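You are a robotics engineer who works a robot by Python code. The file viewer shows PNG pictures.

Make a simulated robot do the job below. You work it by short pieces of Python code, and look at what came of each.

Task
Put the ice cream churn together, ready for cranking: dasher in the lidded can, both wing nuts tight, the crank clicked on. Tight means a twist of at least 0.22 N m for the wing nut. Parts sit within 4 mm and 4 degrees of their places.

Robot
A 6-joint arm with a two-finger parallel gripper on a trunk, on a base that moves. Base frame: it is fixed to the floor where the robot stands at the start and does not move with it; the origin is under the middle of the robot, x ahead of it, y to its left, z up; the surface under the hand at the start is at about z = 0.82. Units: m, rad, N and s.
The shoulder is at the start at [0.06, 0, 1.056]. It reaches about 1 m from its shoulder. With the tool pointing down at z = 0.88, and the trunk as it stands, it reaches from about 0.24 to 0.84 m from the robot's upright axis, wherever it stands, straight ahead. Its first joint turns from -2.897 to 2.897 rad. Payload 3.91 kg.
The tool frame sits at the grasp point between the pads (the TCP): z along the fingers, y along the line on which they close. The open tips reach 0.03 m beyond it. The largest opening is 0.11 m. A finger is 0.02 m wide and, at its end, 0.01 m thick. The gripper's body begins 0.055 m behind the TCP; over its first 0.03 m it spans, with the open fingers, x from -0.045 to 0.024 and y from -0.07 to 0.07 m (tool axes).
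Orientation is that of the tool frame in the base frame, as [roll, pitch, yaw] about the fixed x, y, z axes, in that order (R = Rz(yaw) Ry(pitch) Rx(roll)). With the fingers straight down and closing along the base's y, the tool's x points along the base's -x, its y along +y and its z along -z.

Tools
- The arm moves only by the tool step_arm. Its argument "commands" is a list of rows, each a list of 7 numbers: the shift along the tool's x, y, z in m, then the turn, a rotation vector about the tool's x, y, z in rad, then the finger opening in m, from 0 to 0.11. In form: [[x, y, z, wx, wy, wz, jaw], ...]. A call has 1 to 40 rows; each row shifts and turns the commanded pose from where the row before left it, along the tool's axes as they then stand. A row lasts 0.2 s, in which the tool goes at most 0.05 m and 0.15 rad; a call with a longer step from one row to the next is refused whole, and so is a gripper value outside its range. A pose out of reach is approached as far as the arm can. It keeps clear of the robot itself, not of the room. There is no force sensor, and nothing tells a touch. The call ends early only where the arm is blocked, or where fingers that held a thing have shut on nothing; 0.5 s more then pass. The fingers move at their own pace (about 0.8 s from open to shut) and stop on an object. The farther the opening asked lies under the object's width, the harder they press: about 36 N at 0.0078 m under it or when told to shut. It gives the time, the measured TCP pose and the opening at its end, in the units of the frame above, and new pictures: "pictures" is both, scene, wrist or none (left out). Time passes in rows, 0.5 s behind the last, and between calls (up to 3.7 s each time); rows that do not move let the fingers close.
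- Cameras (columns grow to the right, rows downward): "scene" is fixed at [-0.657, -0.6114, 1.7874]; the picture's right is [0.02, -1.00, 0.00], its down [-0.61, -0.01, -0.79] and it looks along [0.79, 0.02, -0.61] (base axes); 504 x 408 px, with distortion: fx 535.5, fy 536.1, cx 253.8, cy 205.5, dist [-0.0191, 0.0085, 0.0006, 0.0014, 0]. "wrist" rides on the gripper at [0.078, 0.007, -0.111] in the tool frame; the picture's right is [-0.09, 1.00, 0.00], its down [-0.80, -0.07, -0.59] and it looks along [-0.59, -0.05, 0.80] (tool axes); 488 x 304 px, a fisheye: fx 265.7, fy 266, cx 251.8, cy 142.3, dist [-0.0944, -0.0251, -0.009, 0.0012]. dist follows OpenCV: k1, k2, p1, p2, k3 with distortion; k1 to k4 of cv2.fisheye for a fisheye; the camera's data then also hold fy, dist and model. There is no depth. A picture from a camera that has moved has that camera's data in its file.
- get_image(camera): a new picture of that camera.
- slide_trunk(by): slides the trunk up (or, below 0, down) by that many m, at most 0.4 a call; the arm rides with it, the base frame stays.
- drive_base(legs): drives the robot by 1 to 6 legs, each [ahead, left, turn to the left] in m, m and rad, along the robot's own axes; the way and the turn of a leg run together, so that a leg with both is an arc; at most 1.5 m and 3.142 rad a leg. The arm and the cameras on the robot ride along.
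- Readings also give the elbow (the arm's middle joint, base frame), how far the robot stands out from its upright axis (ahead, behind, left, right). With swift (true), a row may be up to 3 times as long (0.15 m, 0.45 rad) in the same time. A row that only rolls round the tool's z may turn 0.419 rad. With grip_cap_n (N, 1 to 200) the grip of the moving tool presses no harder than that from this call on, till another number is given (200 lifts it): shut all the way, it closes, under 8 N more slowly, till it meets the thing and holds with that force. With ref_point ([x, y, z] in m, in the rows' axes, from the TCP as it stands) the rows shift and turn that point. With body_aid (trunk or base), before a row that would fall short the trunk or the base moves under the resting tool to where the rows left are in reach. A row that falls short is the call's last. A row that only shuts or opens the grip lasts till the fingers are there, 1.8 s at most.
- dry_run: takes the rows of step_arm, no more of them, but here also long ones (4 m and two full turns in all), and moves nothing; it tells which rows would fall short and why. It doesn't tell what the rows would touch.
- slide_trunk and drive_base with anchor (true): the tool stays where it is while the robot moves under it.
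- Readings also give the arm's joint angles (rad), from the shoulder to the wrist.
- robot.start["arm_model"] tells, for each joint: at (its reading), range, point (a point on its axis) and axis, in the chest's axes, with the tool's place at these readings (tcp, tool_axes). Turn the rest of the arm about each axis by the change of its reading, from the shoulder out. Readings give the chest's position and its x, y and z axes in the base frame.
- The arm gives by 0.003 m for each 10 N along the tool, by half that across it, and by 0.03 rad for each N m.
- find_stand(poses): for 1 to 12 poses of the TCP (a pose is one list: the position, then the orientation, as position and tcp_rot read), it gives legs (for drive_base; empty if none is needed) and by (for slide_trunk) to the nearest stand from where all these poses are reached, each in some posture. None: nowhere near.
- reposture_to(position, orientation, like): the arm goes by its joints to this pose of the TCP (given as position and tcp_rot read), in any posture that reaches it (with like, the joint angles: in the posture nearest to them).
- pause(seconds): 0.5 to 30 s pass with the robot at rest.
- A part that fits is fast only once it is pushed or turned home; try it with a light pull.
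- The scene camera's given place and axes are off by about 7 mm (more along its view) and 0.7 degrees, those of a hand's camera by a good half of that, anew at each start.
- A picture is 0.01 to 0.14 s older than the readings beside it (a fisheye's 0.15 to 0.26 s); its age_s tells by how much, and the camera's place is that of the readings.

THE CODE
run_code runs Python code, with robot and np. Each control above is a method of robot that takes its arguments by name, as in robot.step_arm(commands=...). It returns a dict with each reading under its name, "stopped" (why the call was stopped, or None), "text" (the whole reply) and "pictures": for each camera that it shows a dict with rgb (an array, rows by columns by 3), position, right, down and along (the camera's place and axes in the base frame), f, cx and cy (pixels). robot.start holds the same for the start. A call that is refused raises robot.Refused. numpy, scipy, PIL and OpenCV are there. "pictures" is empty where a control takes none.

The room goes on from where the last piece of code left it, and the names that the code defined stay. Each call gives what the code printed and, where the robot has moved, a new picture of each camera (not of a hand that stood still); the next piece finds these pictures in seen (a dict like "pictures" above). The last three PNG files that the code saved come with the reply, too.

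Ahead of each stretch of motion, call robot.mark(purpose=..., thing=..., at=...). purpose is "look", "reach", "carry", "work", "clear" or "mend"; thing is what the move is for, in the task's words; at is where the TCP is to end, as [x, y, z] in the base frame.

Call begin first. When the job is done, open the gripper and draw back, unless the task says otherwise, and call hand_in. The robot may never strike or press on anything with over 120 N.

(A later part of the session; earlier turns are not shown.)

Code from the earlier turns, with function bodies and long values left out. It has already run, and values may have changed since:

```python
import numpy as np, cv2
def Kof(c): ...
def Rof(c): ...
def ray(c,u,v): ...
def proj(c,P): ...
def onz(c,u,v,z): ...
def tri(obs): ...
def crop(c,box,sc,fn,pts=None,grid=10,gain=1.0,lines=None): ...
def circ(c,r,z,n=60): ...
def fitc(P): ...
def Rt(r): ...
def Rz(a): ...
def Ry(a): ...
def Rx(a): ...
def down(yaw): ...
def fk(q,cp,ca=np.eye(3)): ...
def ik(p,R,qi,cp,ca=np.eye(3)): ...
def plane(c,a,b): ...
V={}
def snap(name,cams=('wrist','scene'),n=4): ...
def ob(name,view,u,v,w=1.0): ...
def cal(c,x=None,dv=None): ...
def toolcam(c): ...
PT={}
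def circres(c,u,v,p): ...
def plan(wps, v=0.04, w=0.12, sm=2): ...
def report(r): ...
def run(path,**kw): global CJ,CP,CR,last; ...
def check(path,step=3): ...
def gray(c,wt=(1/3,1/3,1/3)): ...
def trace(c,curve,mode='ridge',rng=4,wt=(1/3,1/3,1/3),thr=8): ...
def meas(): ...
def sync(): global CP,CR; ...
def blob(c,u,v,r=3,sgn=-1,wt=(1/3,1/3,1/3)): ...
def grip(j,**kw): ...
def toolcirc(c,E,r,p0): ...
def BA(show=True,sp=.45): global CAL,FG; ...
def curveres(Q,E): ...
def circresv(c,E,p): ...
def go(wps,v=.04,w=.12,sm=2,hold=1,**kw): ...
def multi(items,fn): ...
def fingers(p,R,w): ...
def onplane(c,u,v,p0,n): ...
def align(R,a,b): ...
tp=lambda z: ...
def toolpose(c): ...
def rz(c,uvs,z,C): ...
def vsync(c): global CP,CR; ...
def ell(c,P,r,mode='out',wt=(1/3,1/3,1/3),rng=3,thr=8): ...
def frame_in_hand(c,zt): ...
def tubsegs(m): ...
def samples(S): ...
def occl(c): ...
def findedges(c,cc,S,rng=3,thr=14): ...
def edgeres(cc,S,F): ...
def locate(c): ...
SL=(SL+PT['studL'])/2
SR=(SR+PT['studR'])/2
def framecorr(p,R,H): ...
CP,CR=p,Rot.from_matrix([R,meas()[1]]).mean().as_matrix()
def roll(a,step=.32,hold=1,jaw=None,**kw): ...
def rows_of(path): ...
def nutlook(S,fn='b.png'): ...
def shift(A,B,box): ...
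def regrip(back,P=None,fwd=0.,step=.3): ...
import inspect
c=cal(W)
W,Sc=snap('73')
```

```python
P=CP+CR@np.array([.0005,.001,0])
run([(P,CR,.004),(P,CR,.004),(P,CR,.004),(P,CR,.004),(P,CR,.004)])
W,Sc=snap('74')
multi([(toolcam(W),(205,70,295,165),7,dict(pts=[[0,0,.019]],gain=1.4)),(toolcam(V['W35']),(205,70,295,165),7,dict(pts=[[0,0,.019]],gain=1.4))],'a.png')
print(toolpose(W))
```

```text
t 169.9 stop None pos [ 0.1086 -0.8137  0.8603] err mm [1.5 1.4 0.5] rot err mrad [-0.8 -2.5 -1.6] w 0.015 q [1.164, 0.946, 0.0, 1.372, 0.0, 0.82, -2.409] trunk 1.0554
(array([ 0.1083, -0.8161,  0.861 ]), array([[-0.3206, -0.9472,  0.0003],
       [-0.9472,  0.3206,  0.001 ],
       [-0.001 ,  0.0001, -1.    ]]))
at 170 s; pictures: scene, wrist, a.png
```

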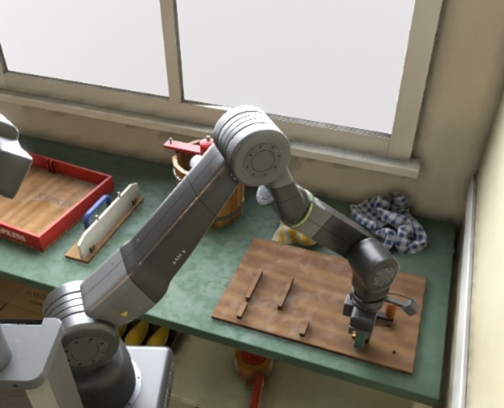

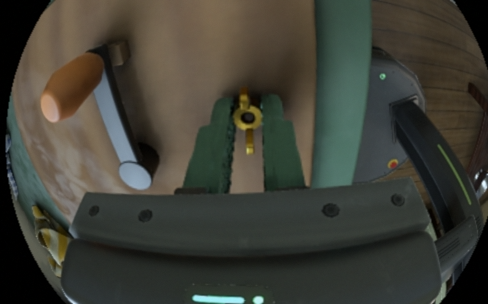

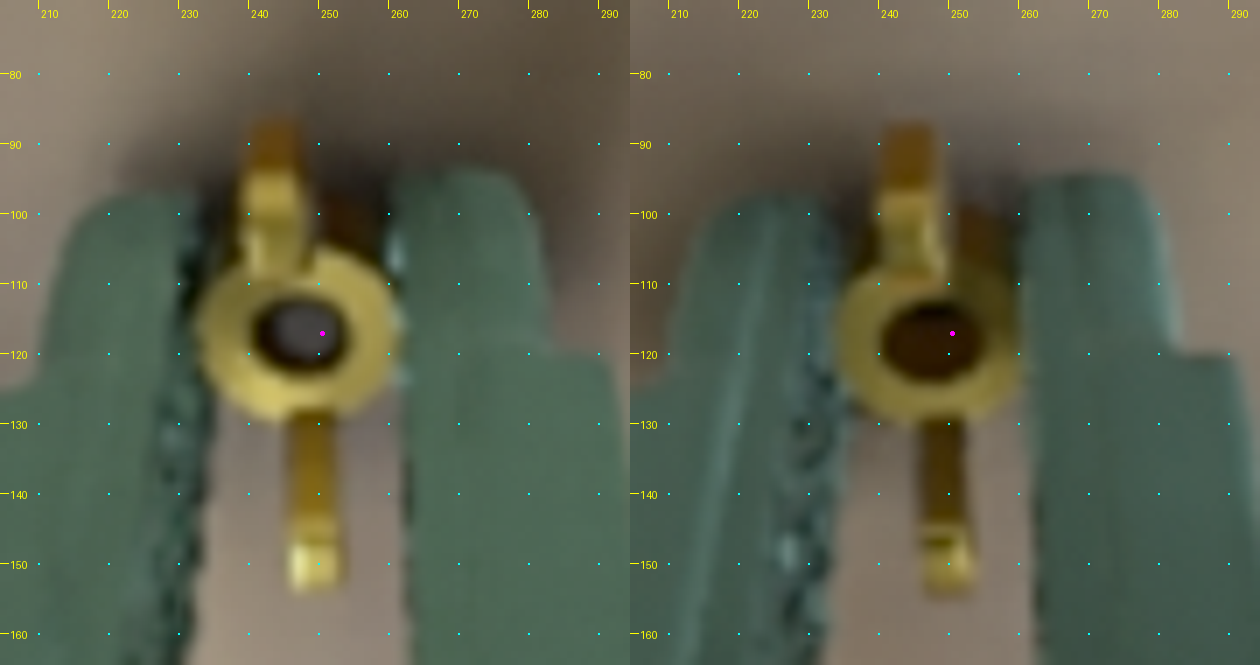

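```python
RL=down(2.87)
wps=[(CP+[0,0,.04],None,None,.015),([.47,-.46,1.125],down(2.55),None),([SL[0],SL[1],1.12],RL,None,.04),([SL[0],SL[1],1.09],RL,None,.025)]
p=plan(wps,.045,.14,2);check(p+[p[-1]]*2)
robot.mark(purpose='carry',thing='wing nut',at=[SL[0],SL[1],1.054])
go(wps,.045,.14,2,hold=2)
W,Sc=nutlook(SL,None)
p_,R_=toolpose(W);print(p_,R_)
crop(cal(W),(205,50,295,165),9,'a.png',pts=[SL],gain=1.4)
```

```text
0 [ 0.1071 -0.8151  0.8636] [ 1.16  0.94  0.    1.36 -0.    0.83 -2.41] 
3 [ 0.1184 -0.8041  0.9046] [ 1.14  0.86  0.    1.38 -0.    0.9  -2.42] 
6 [ 0.1993 -0.7249  0.957 ] [ 0.93  0.71  0.    1.49 -0.    0.94 -2.5 ] 
9 [ 0.2845 -0.6415  1.0099] [ 0.68  0.6   0.    1.5  -0.    1.05 -2.57] 
12 [ 0.3698 -0.558   1.0629] [ 0.45  0.55  0.    1.4  -0.    1.19 -2.64] 
15 [ 0.4553 -0.4748  1.1146] [ 0.24  0.58  0.    1.19 -0.    1.37 -2.74] 
18 [ 0.5456 -0.4012  1.1226] [ 0.09  0.73  0.    0.92 -0.    1.49 -2.79] 
21 [ 0.6251 -0.3394  1.1106] [-0.01  0.93  0.    0.61 -0.    1.61 -2.85] 
24 [ 0.6299 -0.3357  1.09  ] [-0.02  0.95  0.    0.62 -0.    1.57 -2.85] 
25 [ 0.6299 -0.3357  1.09  ] [-0.02  0.95  0.    0.62 -0.    1.57 -2.85] 
max joint step 0.12801419212626497 rows 26
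every row is in reach
t 175.8 stop None pos [ 0.6298 -0.3354  1.0908] err mm [-0.1  0.3  0.8] rot err mrad [ 1.1 -5.5 -3.4] w 0.0149 q [-0.016, 0.935, 0.0, 0.644, 0.003, 1.553, -2.848] trunk 1.0555
located 63 med 0.10 [-0.7 -0.3 -0.3  0.2 -0.2 -0.4]
view 72 vis [ 0.6305 -0.3344  1.0903] meas [ 0.6299 -0.3352  1.0905] lag mrad vis -4.1 meas -4.5 q7 -2.848
[ 0.6305 -0.3344  1.0903] [[ 0.9622 -0.2722  0.0053]
 [-0.2722 -0.9622  0.0017]
 [ 0.0046 -0.003  -1.    ]]
at 176 s; pictures: scene, wrist, a.png
```

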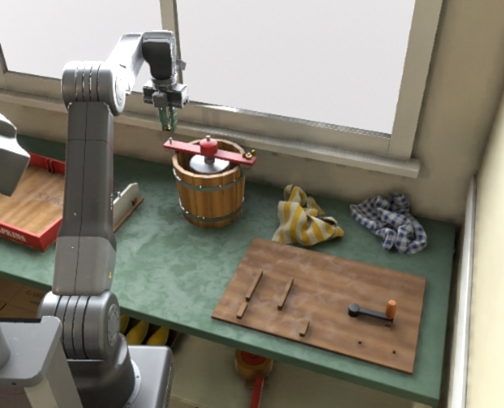

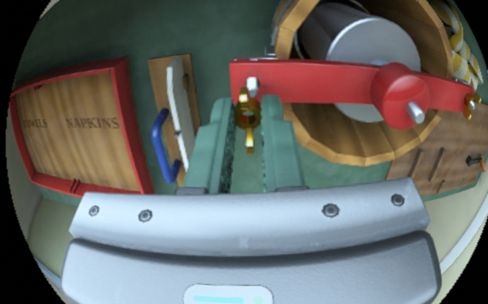

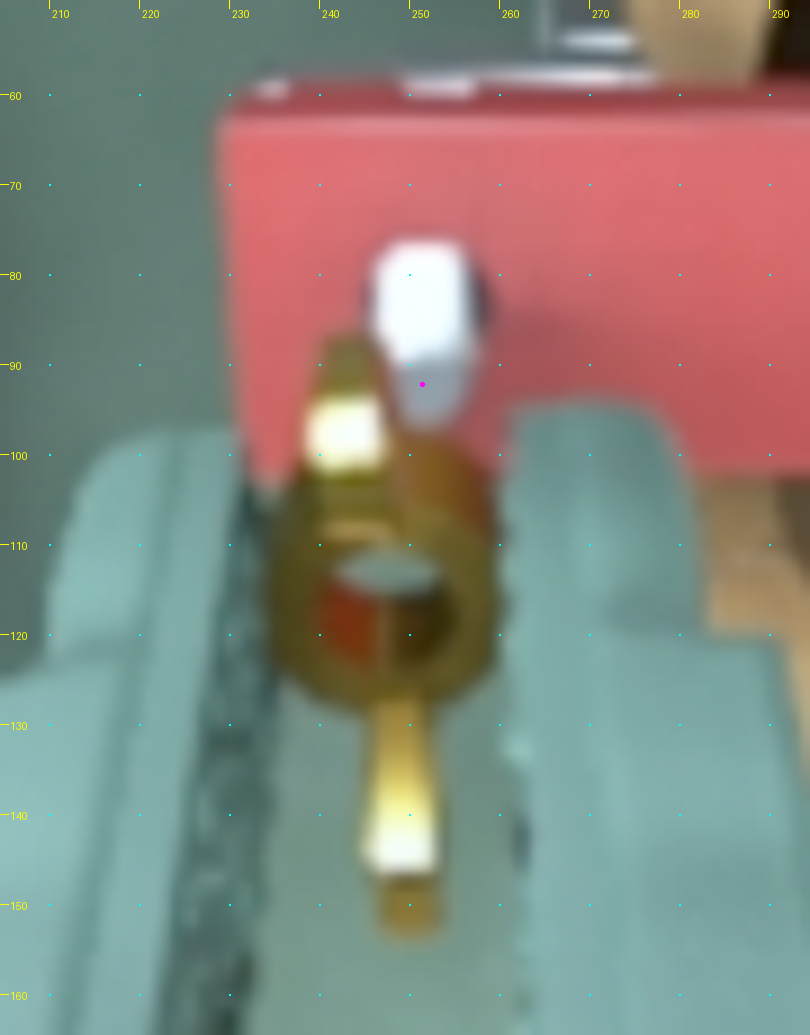

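```python
c=cal(W);s=onz(c,252.2,92.8,1.036);h=onz(toolcam(W),247.3,117.3,.019)
print(s,h)
hb=p_+R_@(h+[0,0,.009]);print(hb,(s-hb)*1000)
# for comparison, nut A
for k in('36','37','38'):
    pa,Ra=toolpose(V['W'+k]);ha=onz(toolcam(W),247.6,118.3,.019);print(k,(SR-(pa+Ra@(ha+[0,0,.009])))*1000)
crop(cal(Sc),(150,105,200,160),14,'b.png',pts=[SL,hb],gain=1.2)
```

```text
[ 0.6293 -0.3361  1.036 ] [ 0.     -0.0019  0.019 ]
[ 0.6312 -0.3326  1.0623] [ -1.951   -3.5197 -26.3425]
36 [ -0.3686  -1.5287 -40.0534]
37 [-0.133  -2.5112 -6.183 ]
38 [-0.6879 -2.4376  8.288 ]
at 176 s; pictures: b.png
```

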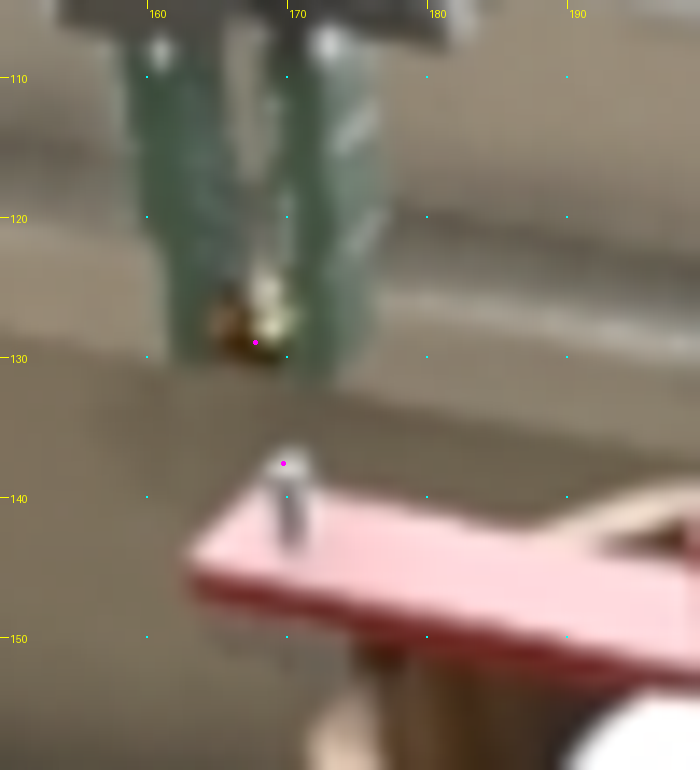

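```python
TC=cal(toolcam(W));h=onz(TC,247.3,117.3,.019)
hb=p_+R_@(h+[0,0,.009]);print(h,hb,(s-hb)*1000)
for k in('36','37','38'):
    pa,Ra=toolpose(V['W'+k]);ha=onz(TC,247.6,118.3,.019);print(k,(SR-(pa+Ra@(ha+[0,0,.009])))*1000)
```

```text
[ 0.0013 -0.0001  0.019 ] [ 0.6319 -0.3346  1.0623] [ -2.651   -1.469  -26.3428]
36 [ -0.426    0.6543 -40.0502]
37 [-0.2093 -0.3288 -6.1917]
38 [-0.7622 -0.2551  8.2839]
at 176 s; pictures: none, as the robot has not moved
```

```python
go([(CP+[-.0019,-.0011,-.0215],None,None,.012)],hold=2)
W,Sc=nutlook(SL,None)
p_,R_=toolpose(W);hb=p_+R_@(h+[0,0,.009]);print((s-hb)*1000,(SL-hb)*1000)
multi([(cal(W),(215,70,285,150),9,dict(pts=[SL,s],gain=1.4)),(cal(V['W37']),(215,70,285,150),9,dict(pts=[SR],gain=1.4))],'a.png')
```

```text
t 177.1 stop None pos [ 0.6284 -0.3358  1.0685] err mm [0.4 1.  0. ] rot err mrad [ 1.1 -5.5 -3.4] w 0.0149 q [-0.016, 0.941, 0.0, 0.696, 0.003, 1.496, -2.85] trunk 1.0555
located 46 med 0.12 [ 0.5 -0.1 -0.2  0.   0.6  0.1]
view 73 vis [ 0.6274 -0.3358  1.0684] meas [ 0.6279 -0.3355  1.0684] lag mrad vis -3.5 meas -3.7 q7 -2.85
[ 0.5054 -0.0045 -4.4331] [ 1.1124  0.3392 -4.3943]
at 177 s; pictures: scene, wrist, a.png
```

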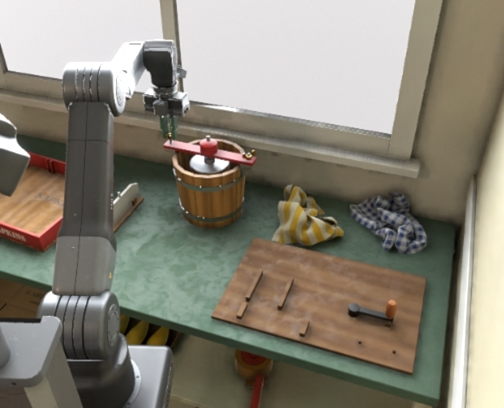

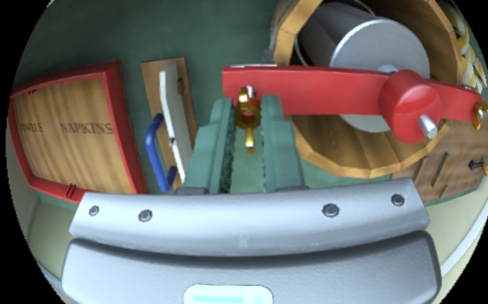

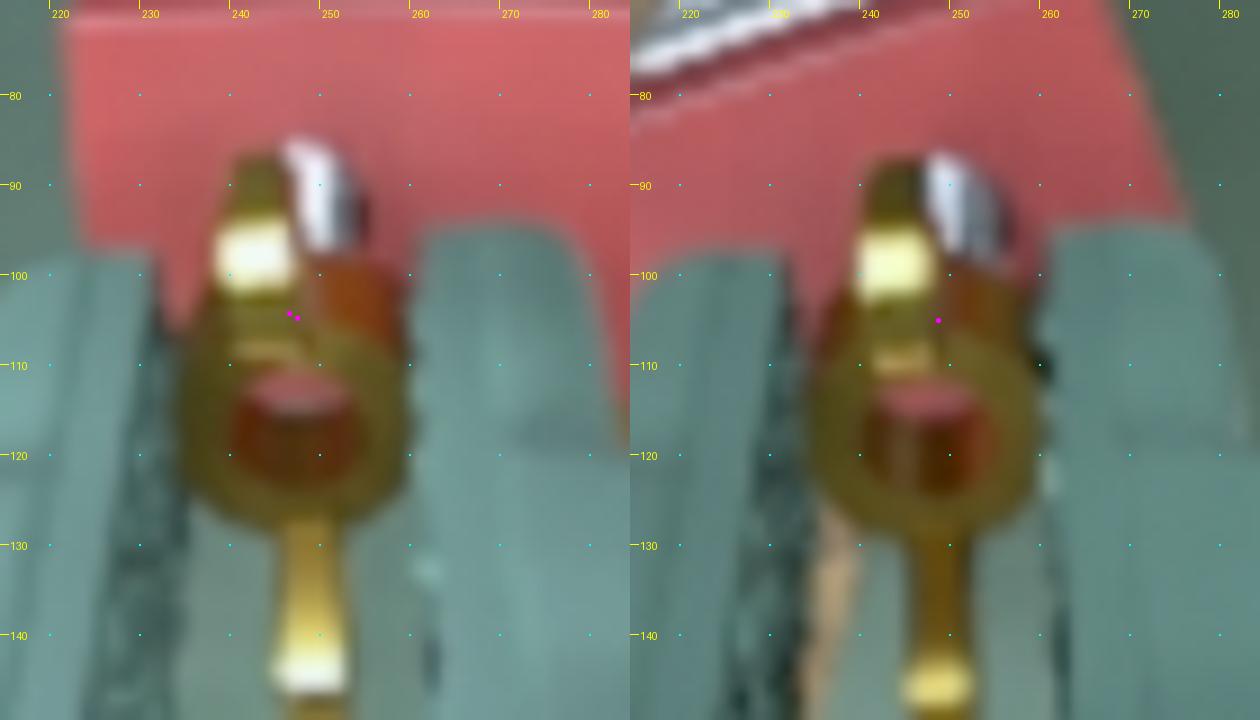

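```python
go([(CP+[.0008,.0001,-.004],None,None,.004),([CP[0]+.0008,CP[1]+.0001,1.0520],None,None,.004)],sm=1,hold=2)
W,Sc=nutlook(SL,None)
p_,R_=toolpose(W);hb=p_+R_@(h+[0,0,.009]);print((s-hb)*1000,(SL-hb)*1000)
multi([(cal(W),(215,70,285,160),8,dict(pts=[SL,s],gain=1.4)),(cal(V['W39']),(215,70,285,160),8,dict(pts=[SR],gain=1.4))],'a.png')
```

```text
t 178.8 stop None pos [ 0.6284 -0.3364  1.0546] err mm [-0.4  0.3  2.6] rot err mrad [ 3.1 -6.1 -3.4] w 0.0149 q [-0.016, 0.955, 0.0, 0.71, 0.003, 1.47, -2.85] trunk 1.0556
located 44 med 0.12 [ 0.1 -0.6  0.7  0.4 -0.5 -0.4]
view 74 vis [ 0.6291 -0.3359  1.0553] meas [ 0.6287 -0.3362  1.0554] lag mrad vis -3.3 meas -3.6 q7 -2.85
[-1.19   -0.1037  8.654 ] [-0.5829  0.24    8.6928]
at 179 s; pictures: scene, wrist, a.png
```

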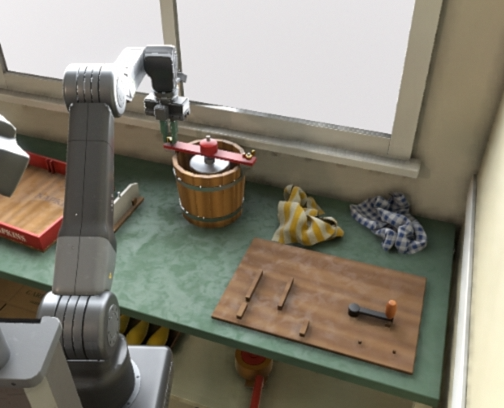

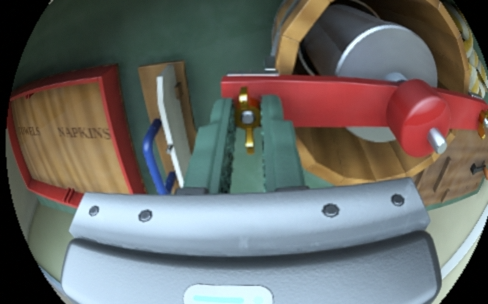

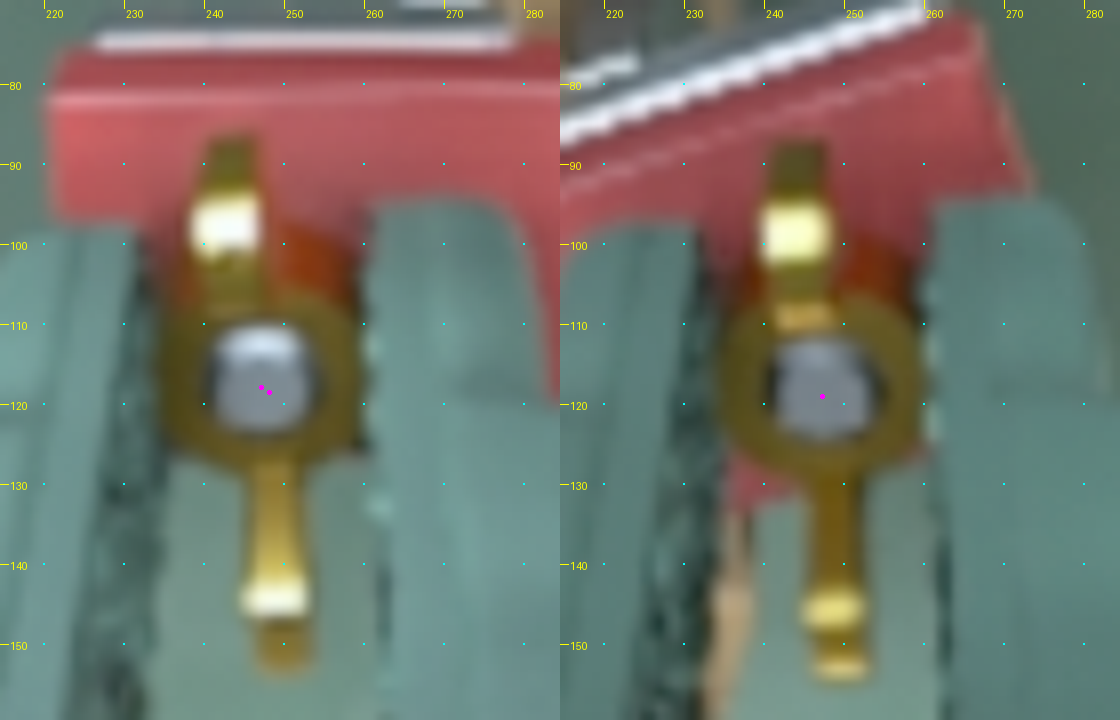

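```python
rp=np.array([.0009,0,0]);AX=CP+CR@rp;print(AX)
robot.mark(purpose='work',thing='wing nut',at=AX.tolist())
a=5.78;n=19
rows=[[0,0,0,0,0,a/n,.004]]*n+[[0,0,0,0,0,0,.004]]*2
last=robot.step_arm(commands=rows,ref_point=rp.tolist())
CR=CR@Rz(a);CP=AX-CR@rp;report(last)
W,Sc=nutlook(SL,None)
multi([(cal(W),(215,70,285,160),8,dict(pts=[SL],gain=1.4)),(cal(V['W43']),(215,70,285,160),8,dict(pts=[SR],gain=1.4))],'a.png')
print(shift(V['S32'],Sc,(175,170,245,228)),shift(V['S73'],Sc,(225,140,260,170)))
```

```text
[ 0.6296 -0.337   1.052 ]
t 183.1 stop None pos [ 0.6297 -0.3355  1.054 ] err mm [0.9 1.7 2. ] rot err mrad [-5.  -3.2  2.4] w 0.0149 q [-0.017, 0.958, 0.0, 0.709, -0.002, 1.47, 2.925] trunk 1.0556
located 54 med 0.15 [ 2.1 -1.8 -0.4  0.5  1.8  0.1]
view 75 vis [ 0.6306 -0.3365  1.0533] meas [ 0.6291 -0.335   1.054 ] lag mrad vis 4.4 meas 2.7 q7 2.925
(array([0.0166, 0.0752], dtype=float32), 0.956) (array([-0.0122, -0.0099], dtype=float32), 1.0)
at 183 s; pictures: scene, wrist, a.png
```

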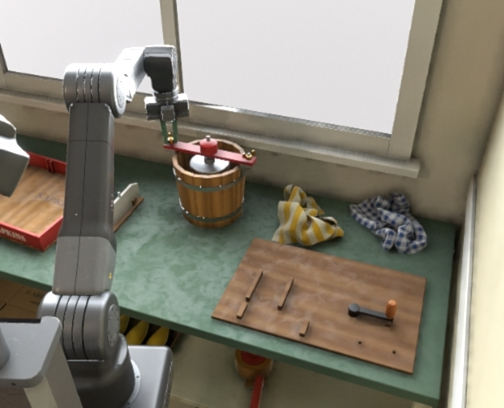

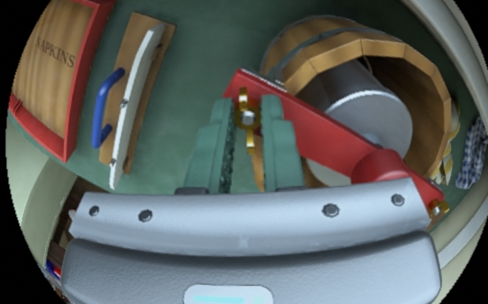

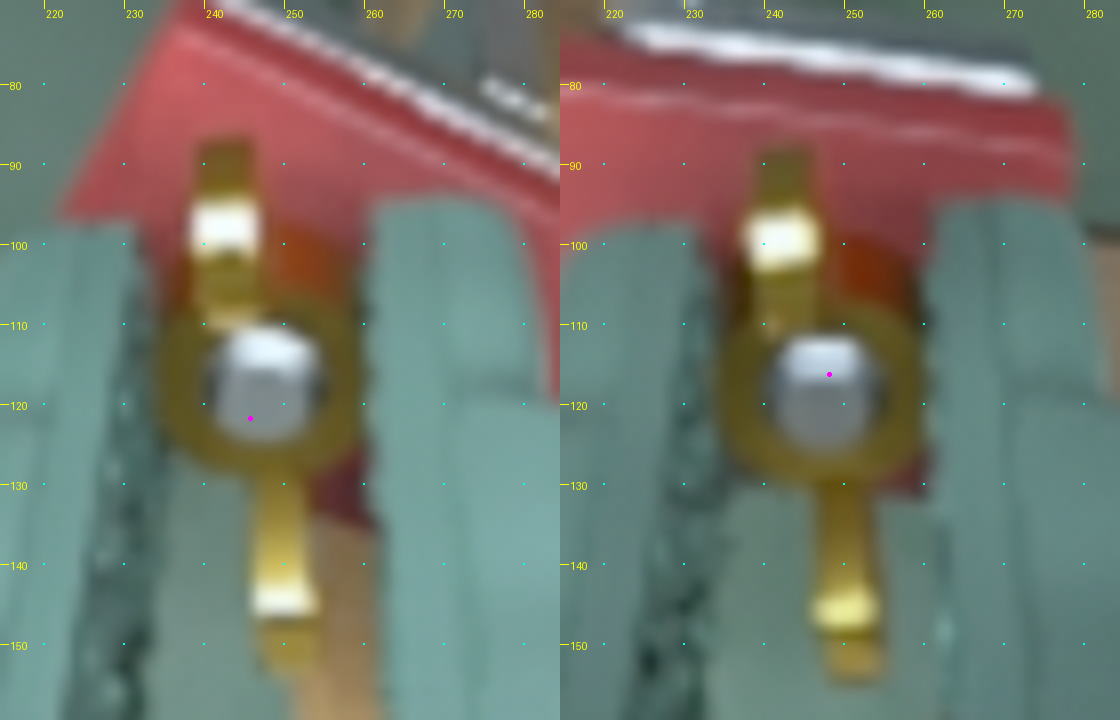

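```python
PL=np.array([.6296,-.3362,1.0518])
regrip(np.pi+.01,P=PL,fwd=np.pi)
W,Sc=nutlook(SL,None)
multi([(cal(W),(215,70,285,160),8,dict(pts=[SL],gain=1.4)),(cal(V['W47']),(215,70,285,160),8,dict(pts=[SR],gain=1.4))],'a.png')
print(shift(V['S32'],Sc,(175,170,245,228)),shift(V['S73'],Sc,(225,140,260,170)))
```

```text
t 190.6 stop None pos [ 0.6304 -0.3357  1.0514] err mm [ 0.8  0.5 -0.4] rot err mrad [-3.  -2.8 -7.6] w 0.0149 q [-0.017, 0.96, 0.0, 0.709, 0.0, 1.466, 2.925] trunk 1.0558
located 55 med 0.14 [ 0.9 -0.1 -0.4 -0.1  2.  -0.2]
view 76 vis [ 0.6319 -0.3359  1.0517] meas [ 0.6309 -0.3354  1.0515] lag mrad vis -7.3 meas -8.0 q7 2.925
(array([0.0771, 0.0795], dtype=float32), 0.956) (array([-0.0282, -0.0225], dtype=float32), 1.0)
at 191 s; pictures: scene, wrist, a.png
```

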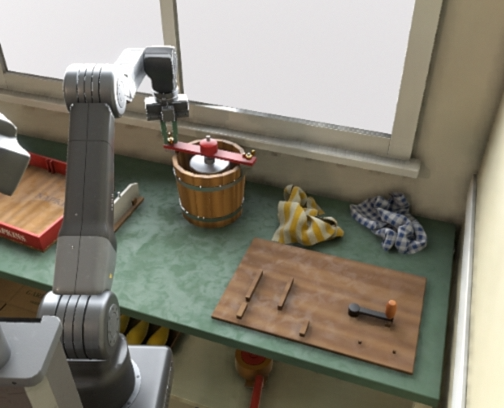

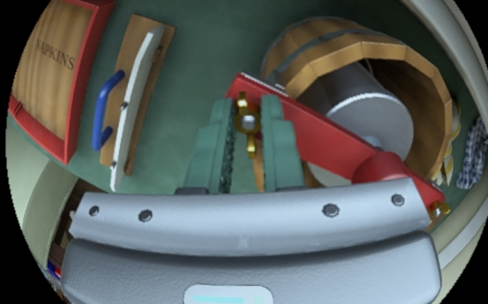

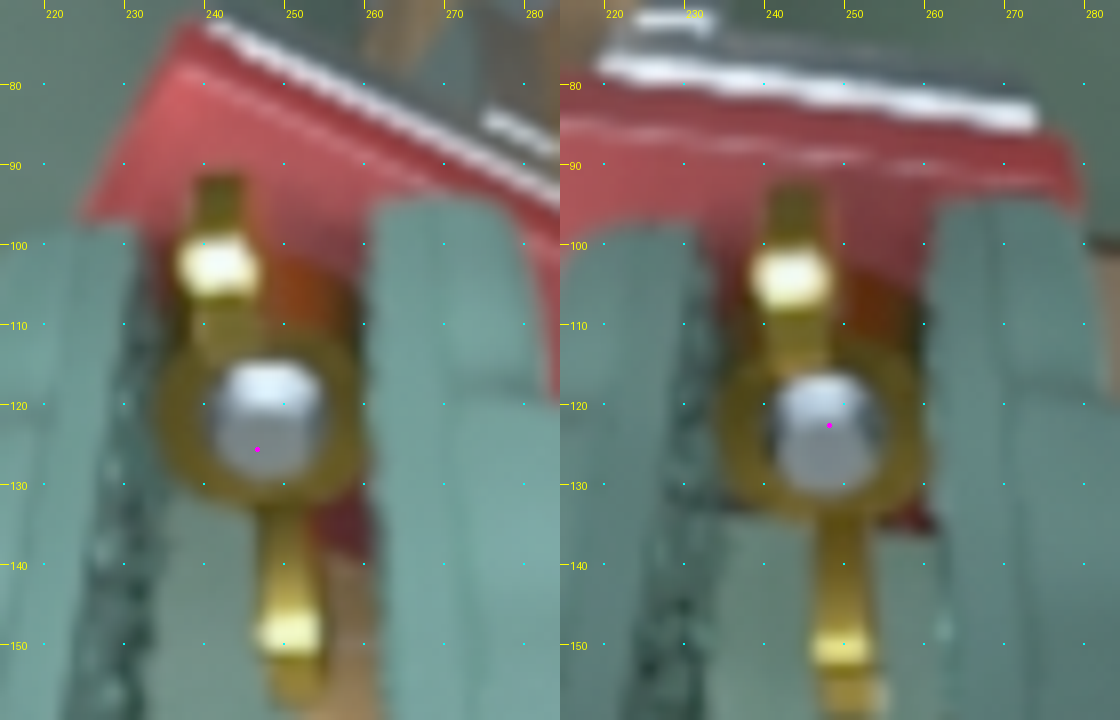

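```python
for i in range(3):
    regrip(np.pi+.01,fwd=np.pi)
    W,Sc=nutlook(SL,None)
    sh=shift(V['S73'],Sc,(225,140,260,170));print(shift(V['S32'],Sc,(175,170,245,228)),sh)
    if last['stopped'] or abs(last['gripper_width']-.0149)>.0006 or abs(sh[0]).max()>.3: break
multi([(cal(W),(215,70,285,160),8,dict(pts=[SL],gain=1.4)),(cal(V['W59']),(215,70,285,160),8,dict(pts=[SR],gain=1.4))],'a.png')
```

```text
t 197.9 stop None pos [ 0.6292 -0.3351  1.05  ] err mm [-0.4  1.1 -1.8] rot err mrad [-4.2 -2.1  1.4] w 0.0149 q [-0.017, 0.962, 0.0, 0.707, -0.003, 1.471, 2.908] trunk 1.0558
located 58 med 0.20 [ 1.6 -1.6  0.5  0.7 -0.1 -2. ]
view 77 vis [ 0.632  -0.3359  1.0516] meas [ 0.6299 -0.3347  1.0515] lag mrad vis 4.1 meas 1.1 q7 2.908
(array([0.0734, 0.0883], dtype=float32), 0.958) (array([-0.029 , -0.0107], dtype=float32), 0.999)
t 205.1 stop None pos [ 0.6291 -0.335   1.0496] err mm [-0.5  1.2 -2.2] rot err mrad [-3.1 -6.  -1.6] w 0.0147 q [-0.019, 0.956, 0.0, 0.717, -0.005, 1.461, 2.902] trunk 1.0558
located 55 med 0.15 [ 0.5 -0.6 -0.6  0.5  0.7 -0.8]
view 78 vis [ 0.6313 -0.3361  1.0506] meas [ 0.6298 -0.3353  1.05  ] lag mrad vis -1.4 meas -2.1 q7 2.902
(array([0.0561, 0.0649], dtype=float32), 0.959) (array([-0.0136, -0.0266], dtype=float32), 0.999)
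t 212.5 stop None pos [ 0.629  -0.335   1.0503] err mm [-0.6  1.2 -1.5] rot err mrad [-2.1 -5.8  3.4] w 0.0147 q [-0.017, 0.958, 0.0, 0.714, -0.002, 1.463, 2.887] trunk 1.0558
located 57 med 0.14 [ 0.2 -3.  -0.5  0.6  0.6 -0.8]
view 79 vis [ 0.6312 -0.3365  1.0509] meas [ 0.6287 -0.3358  1.0513] lag mrad vis 3.2 meas 2.0 q7 2.887
(array([0.0946, 0.0777], dtype=float32), 0.957) (array([-0.0244, -0.0599], dtype=float32), 0.998)
at 213 s; pictures: scene, wrist, a.png
```

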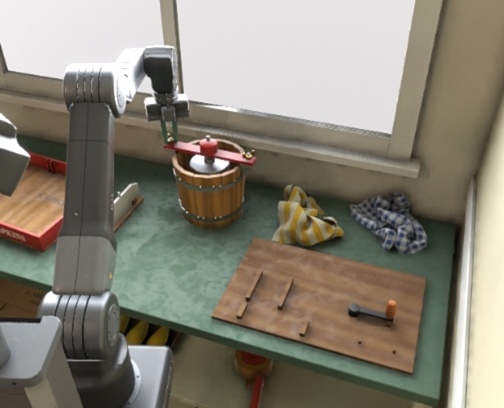

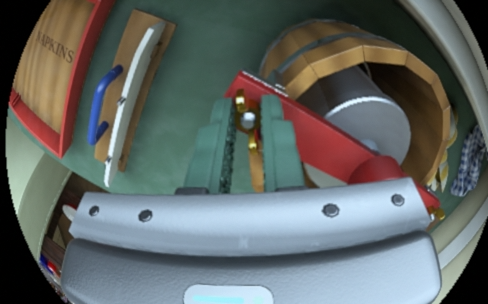

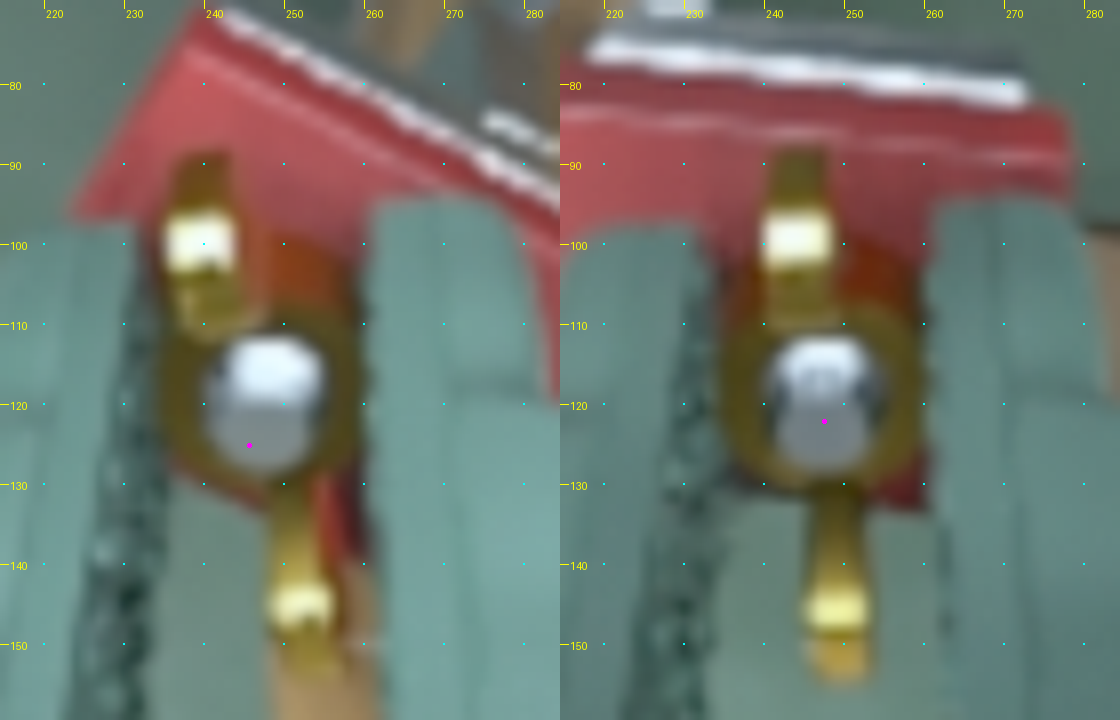

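```python
regrip(np.pi+.16,fwd=np.pi+.16)
W,Sc=nutlook(SL,None)
print(shift(V['S32'],Sc,(175,170,245,228)),shift(V['S73'],Sc,(225,140,260,170)))
multi([(cal(W),(215,70,285,160),8,dict(pts=[SL],gain=1.4)),(cal(V['W65']),(215,70,285,160),8,dict(pts=[SR],gain=1.4))],'a.png')
```

```text
t 220.3 stop None pos [ 0.6288 -0.335   1.0499] err mm [-0.8  1.2 -1.9] rot err mrad [-3.5 -1.   2.4] w 0.0152 q [-0.017, 0.96, 0.0, 0.71, -0.003, 1.468, 2.887] trunk 1.0558
located 57 med 0.14 [ 1.2 -2.6 -1.2  1.1  1.1 -0.9]
view 80 vis [ 0.6314 -0.3362  1.051 ] meas [ 0.6285 -0.3352  1.0508] lag mrad vis 2.6 meas 1.4 q7 2.887
(array([0.0414, 0.07  ], dtype=float32), 0.959) (array([-0.0375, -0.0469], dtype=float32), 0.997)
at 220 s; pictures: scene, wrist, a.png
```

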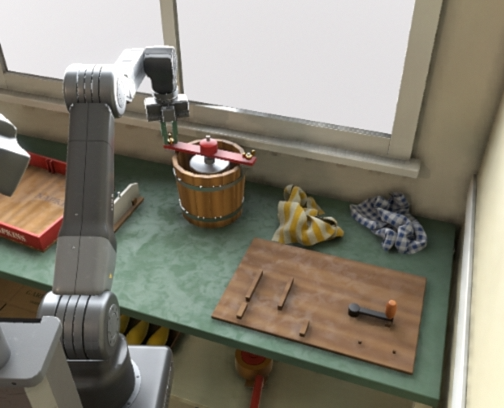

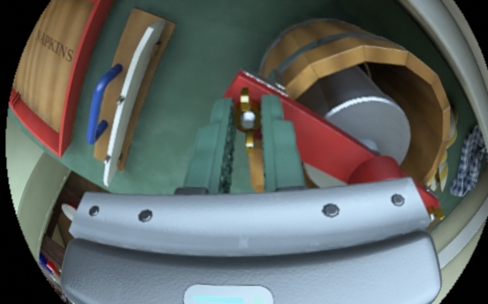

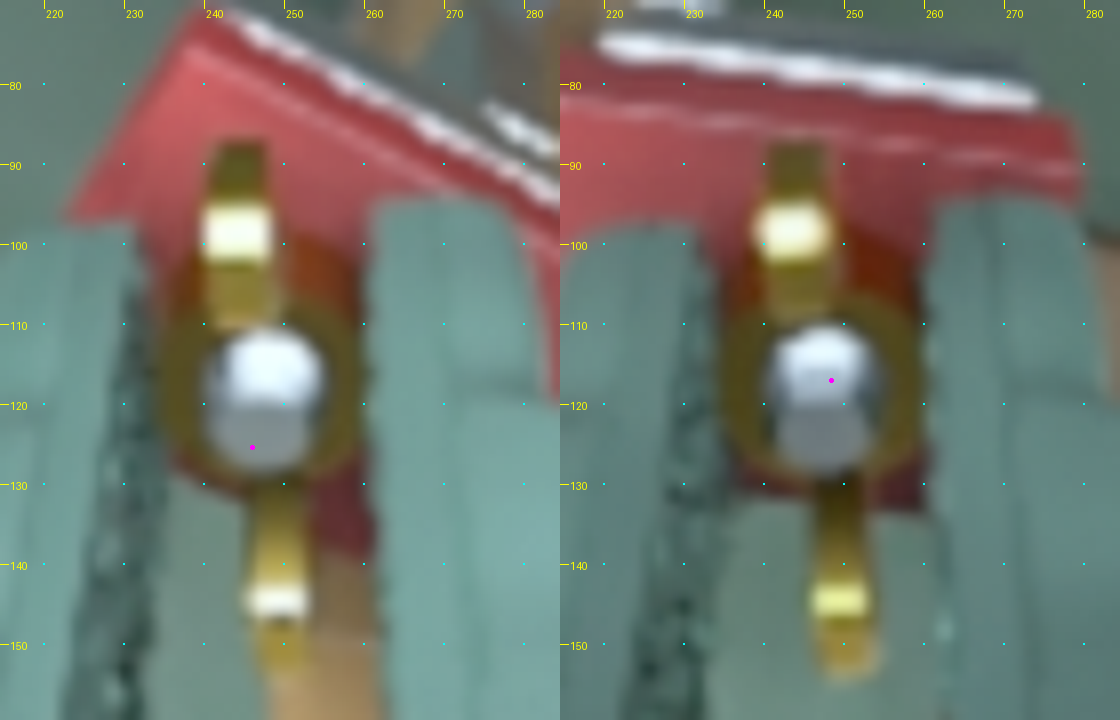

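```python
regrip(5.85,P=np.array([.6296,-.3360,1.0513]),fwd=2.9)
W,Sc=nutlook(SL,None)
print(shift(V['S32'],Sc,(175,170,245,228)),shift(V['S73'],Sc,(225,140,260,170)))
multi([(cal(W),(215,70,285,160),8,dict(pts=[SL],gain=1.4)),(cal(V['W67']),(215,70,285,160),8,dict(pts=[SR],gain=1.4))],'a.png')
```

```text
t 228.9 stop None pos [ 0.6302 -0.3352  1.0512] err mm [ 0.6  0.8 -0.1] rot err mrad [-5.6 -0.4 -0.4] w 0.0143 q [-0.019, 0.96, 0.0, 0.712, -0.005, 1.466, -0.058] trunk 1.0558
located 49 med 0.18 [-0.6  2.6  1.4 -1.2  0.7 -0.1]
view 81 vis [ 0.6308 -0.3362  1.0515] meas [ 0.6289 -0.3355  1.0511] lag mrad vis -0.6 meas -1.3 q7 -0.058
(array([0.0434, 0.0757], dtype=float32), 0.952) (array([-0.0714, -0.0601], dtype=float32), 0.997)
at 229 s; pictures: scene, wrist, a.png
```

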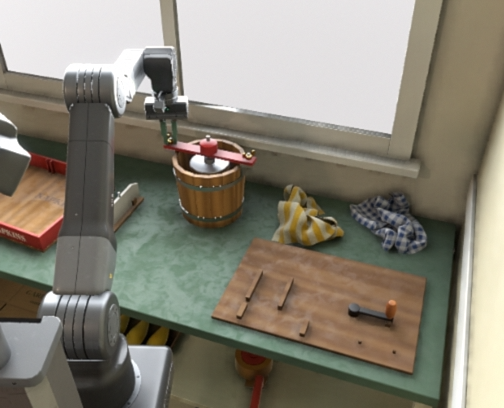

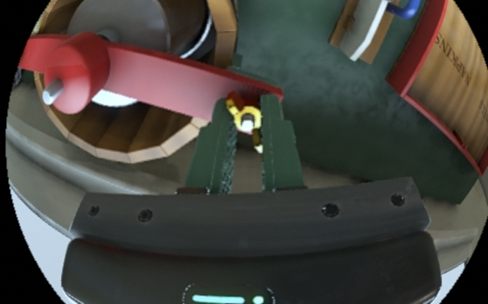

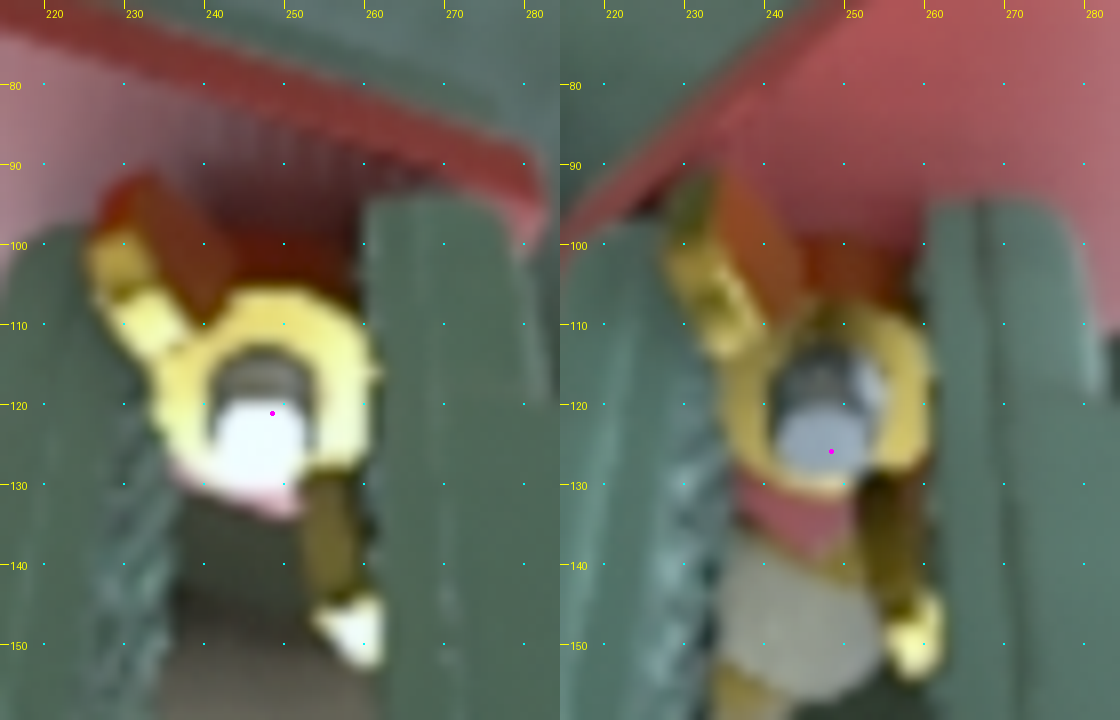

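```python
def tstep(a,step):
    roll(a,step=step,hold=2)
    W,Sc=nutlook(SL,None)
    print(shift(V['S32'],Sc,(175,170,245,228)),shift(V['S73'],Sc,(225,140,260,170)))
    multi([(cal(W),(215,70,285,160),8,dict(pts=[SL],gain=1.4)),(cal(V['W70']),(215,70,285,160),8,dict(pts=[SR],gain=1.4))],'a.png');return W,Sc
W,Sc=tstep(.7,.18)
```

```text
t 230.8 stop None pos [ 0.6303 -0.3353  1.0511] err mm [ 0.7  0.7 -0.2] rot err mrad [-1.5  2.3  3.4] w 0.0143 q [-0.017, 0.96, 0.0, 0.71, -0.002, 1.47, 0.634] trunk 1.0558
located 50 med 0.09 [ 0.1 -0.5 -0.7  0.3 -0.4  0.1]
view 82 vis [ 0.629  -0.3353  1.0507] meas [ 0.6298 -0.3356  1.0507] lag mrad vis 3.5 meas 3.6 q7 0.634
(array([0.02  , 0.0861], dtype=float32), 0.953) (array([-0.0648, -0.0591], dtype=float32), 0.997)
at 231 s; pictures: scene, wrist, a.png
```

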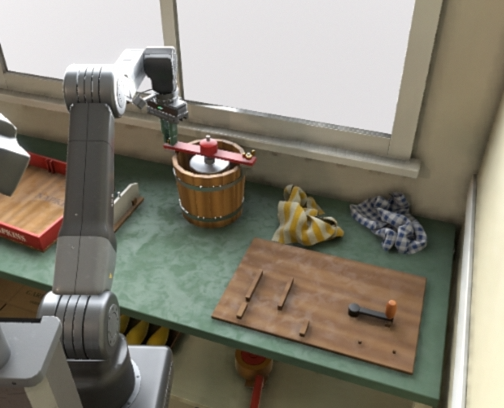

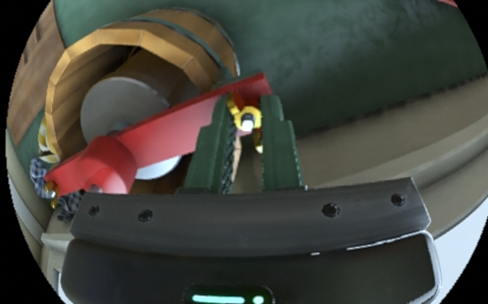

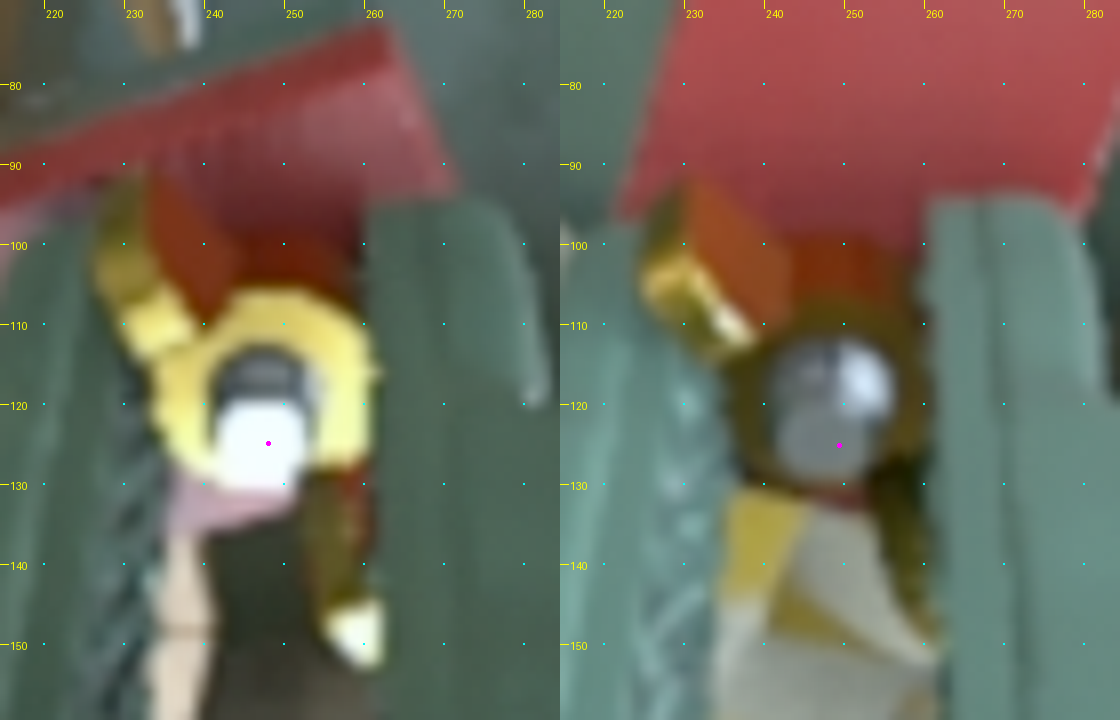

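```python
W,Sc=tstep(.5,.12)
```

```text
t 232.4 stop None pos [ 0.6304 -0.3354  1.0511] err mm [ 0.8  0.6 -0.2] rot err mrad [-0.2 -4.1 10.4] w 0.0144 q [-0.017, 0.958, 0.0, 0.716, 0.0, 1.463, 1.126] trunk 1.0558
located 42 med 0.10 [ 0.3 -0.  -0.4 -0.1 -0.   0.1]
view 83 vis [ 0.6295 -0.3355  1.051 ] meas [ 0.6297 -0.3356  1.0509] lag mrad vis 11.9 meas 11.2 q7 1.126
(array([0.0553, 0.0645], dtype=float32), 0.961) (array([-0.0711, -0.0583], dtype=float32), 0.996)
at 232 s; pictures: scene, wrist, a.png
```

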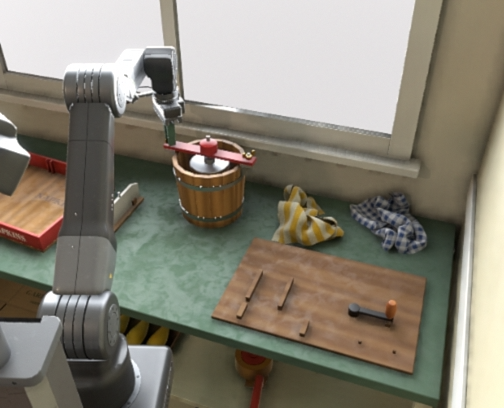

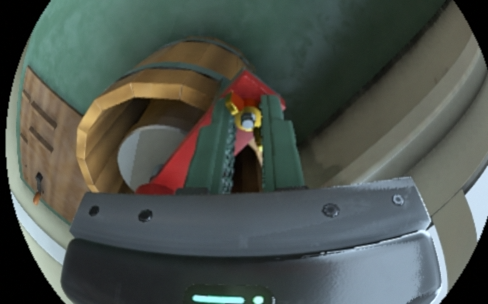

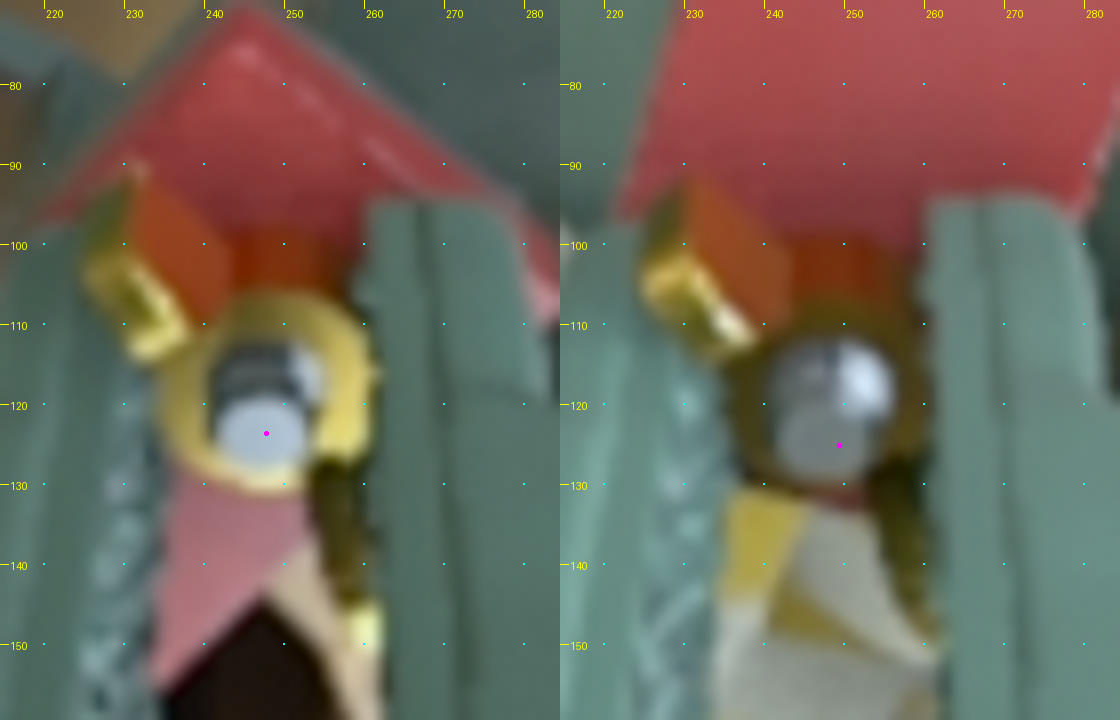

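```python
W,Sc=tstep(.16,.06)
```

```text
t 233.5 stop None pos [ 0.6304 -0.3353  1.0512] err mm [ 0.8  0.7 -0.1] rot err mrad [-1.4 -2.1 13.4] w 0.0147 q [-0.017, 0.96, 0.0, 0.712, -0.002, 1.466, 1.286] trunk 1.0558
located 33 med 0.13 [ 0.7  0.7  0.3 -0.7  0.8 -0.4]
view 84 vis [ 0.6294 -0.3357  1.0505] meas [ 0.6293 -0.3352  1.0507] lag mrad vis 14.2 meas 12.8 q7 1.286
(array([0.0221, 0.0636], dtype=float32), 0.961) (array([-0.0686, -0.0532], dtype=float32), 0.997)
at 234 s; pictures: scene, wrist, a.png
```

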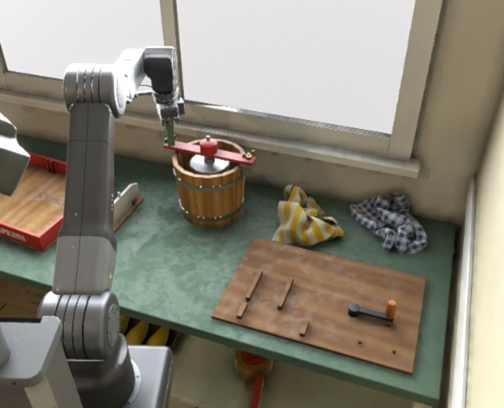

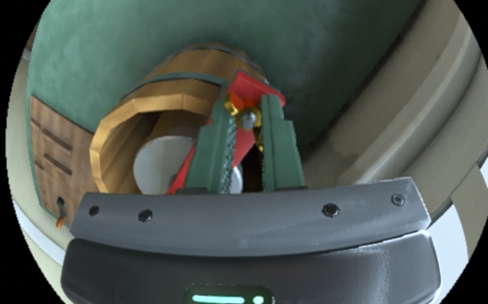

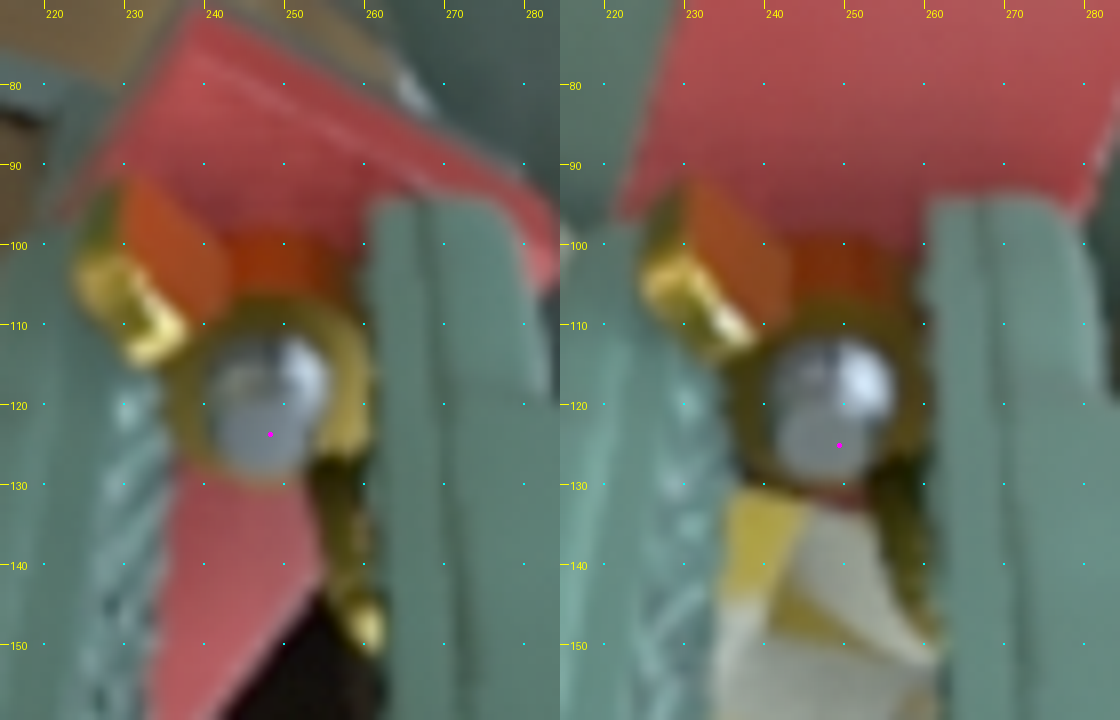

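```python
robot.mark(purpose='clear',thing='wing nut',at=[CP[0],CP[1],1.12])
run([(CP,CR,.05)],grip_cap_n=200)
W,Sc=nutlook(SL)
# crank pictures from the nut pick
multi([(cal(V['W72']),(65,20,185,165),5,dict(pts=[PT['hub']],gain=1.6)),(cal(V['W73']),(35,30,175,195),5,dict(pts=[PT['hub']],gain=1.6))],'a.png')
crop(cal(Sc),(335,290,410,340),14,'c.png',pts=[PT['hub']],gain=1.4)
```

```text
t 234.9 stop None pos [ 0.6284 -0.3344  1.0507] err mm [-1.2  1.6 -0.6] rot err mrad [-1.1  0.3  4.4] w 0.0499 q [-0.019, 0.958, 0.0, 0.714, -0.002, 1.466, 1.297] trunk 1.0558
located 39 med 0.11 [ 0.6  0.7  0.3 -0.6  0.8 -0.3]
view 85 vis [ 0.6296 -0.3355  1.0518] meas [ 0.6286 -0.3346  1.0511] lag mrad vis 3.5 meas 3.2 q7 1.297
at 235 s; pictures: scene, wrist, b.png, a.png, c.png
```

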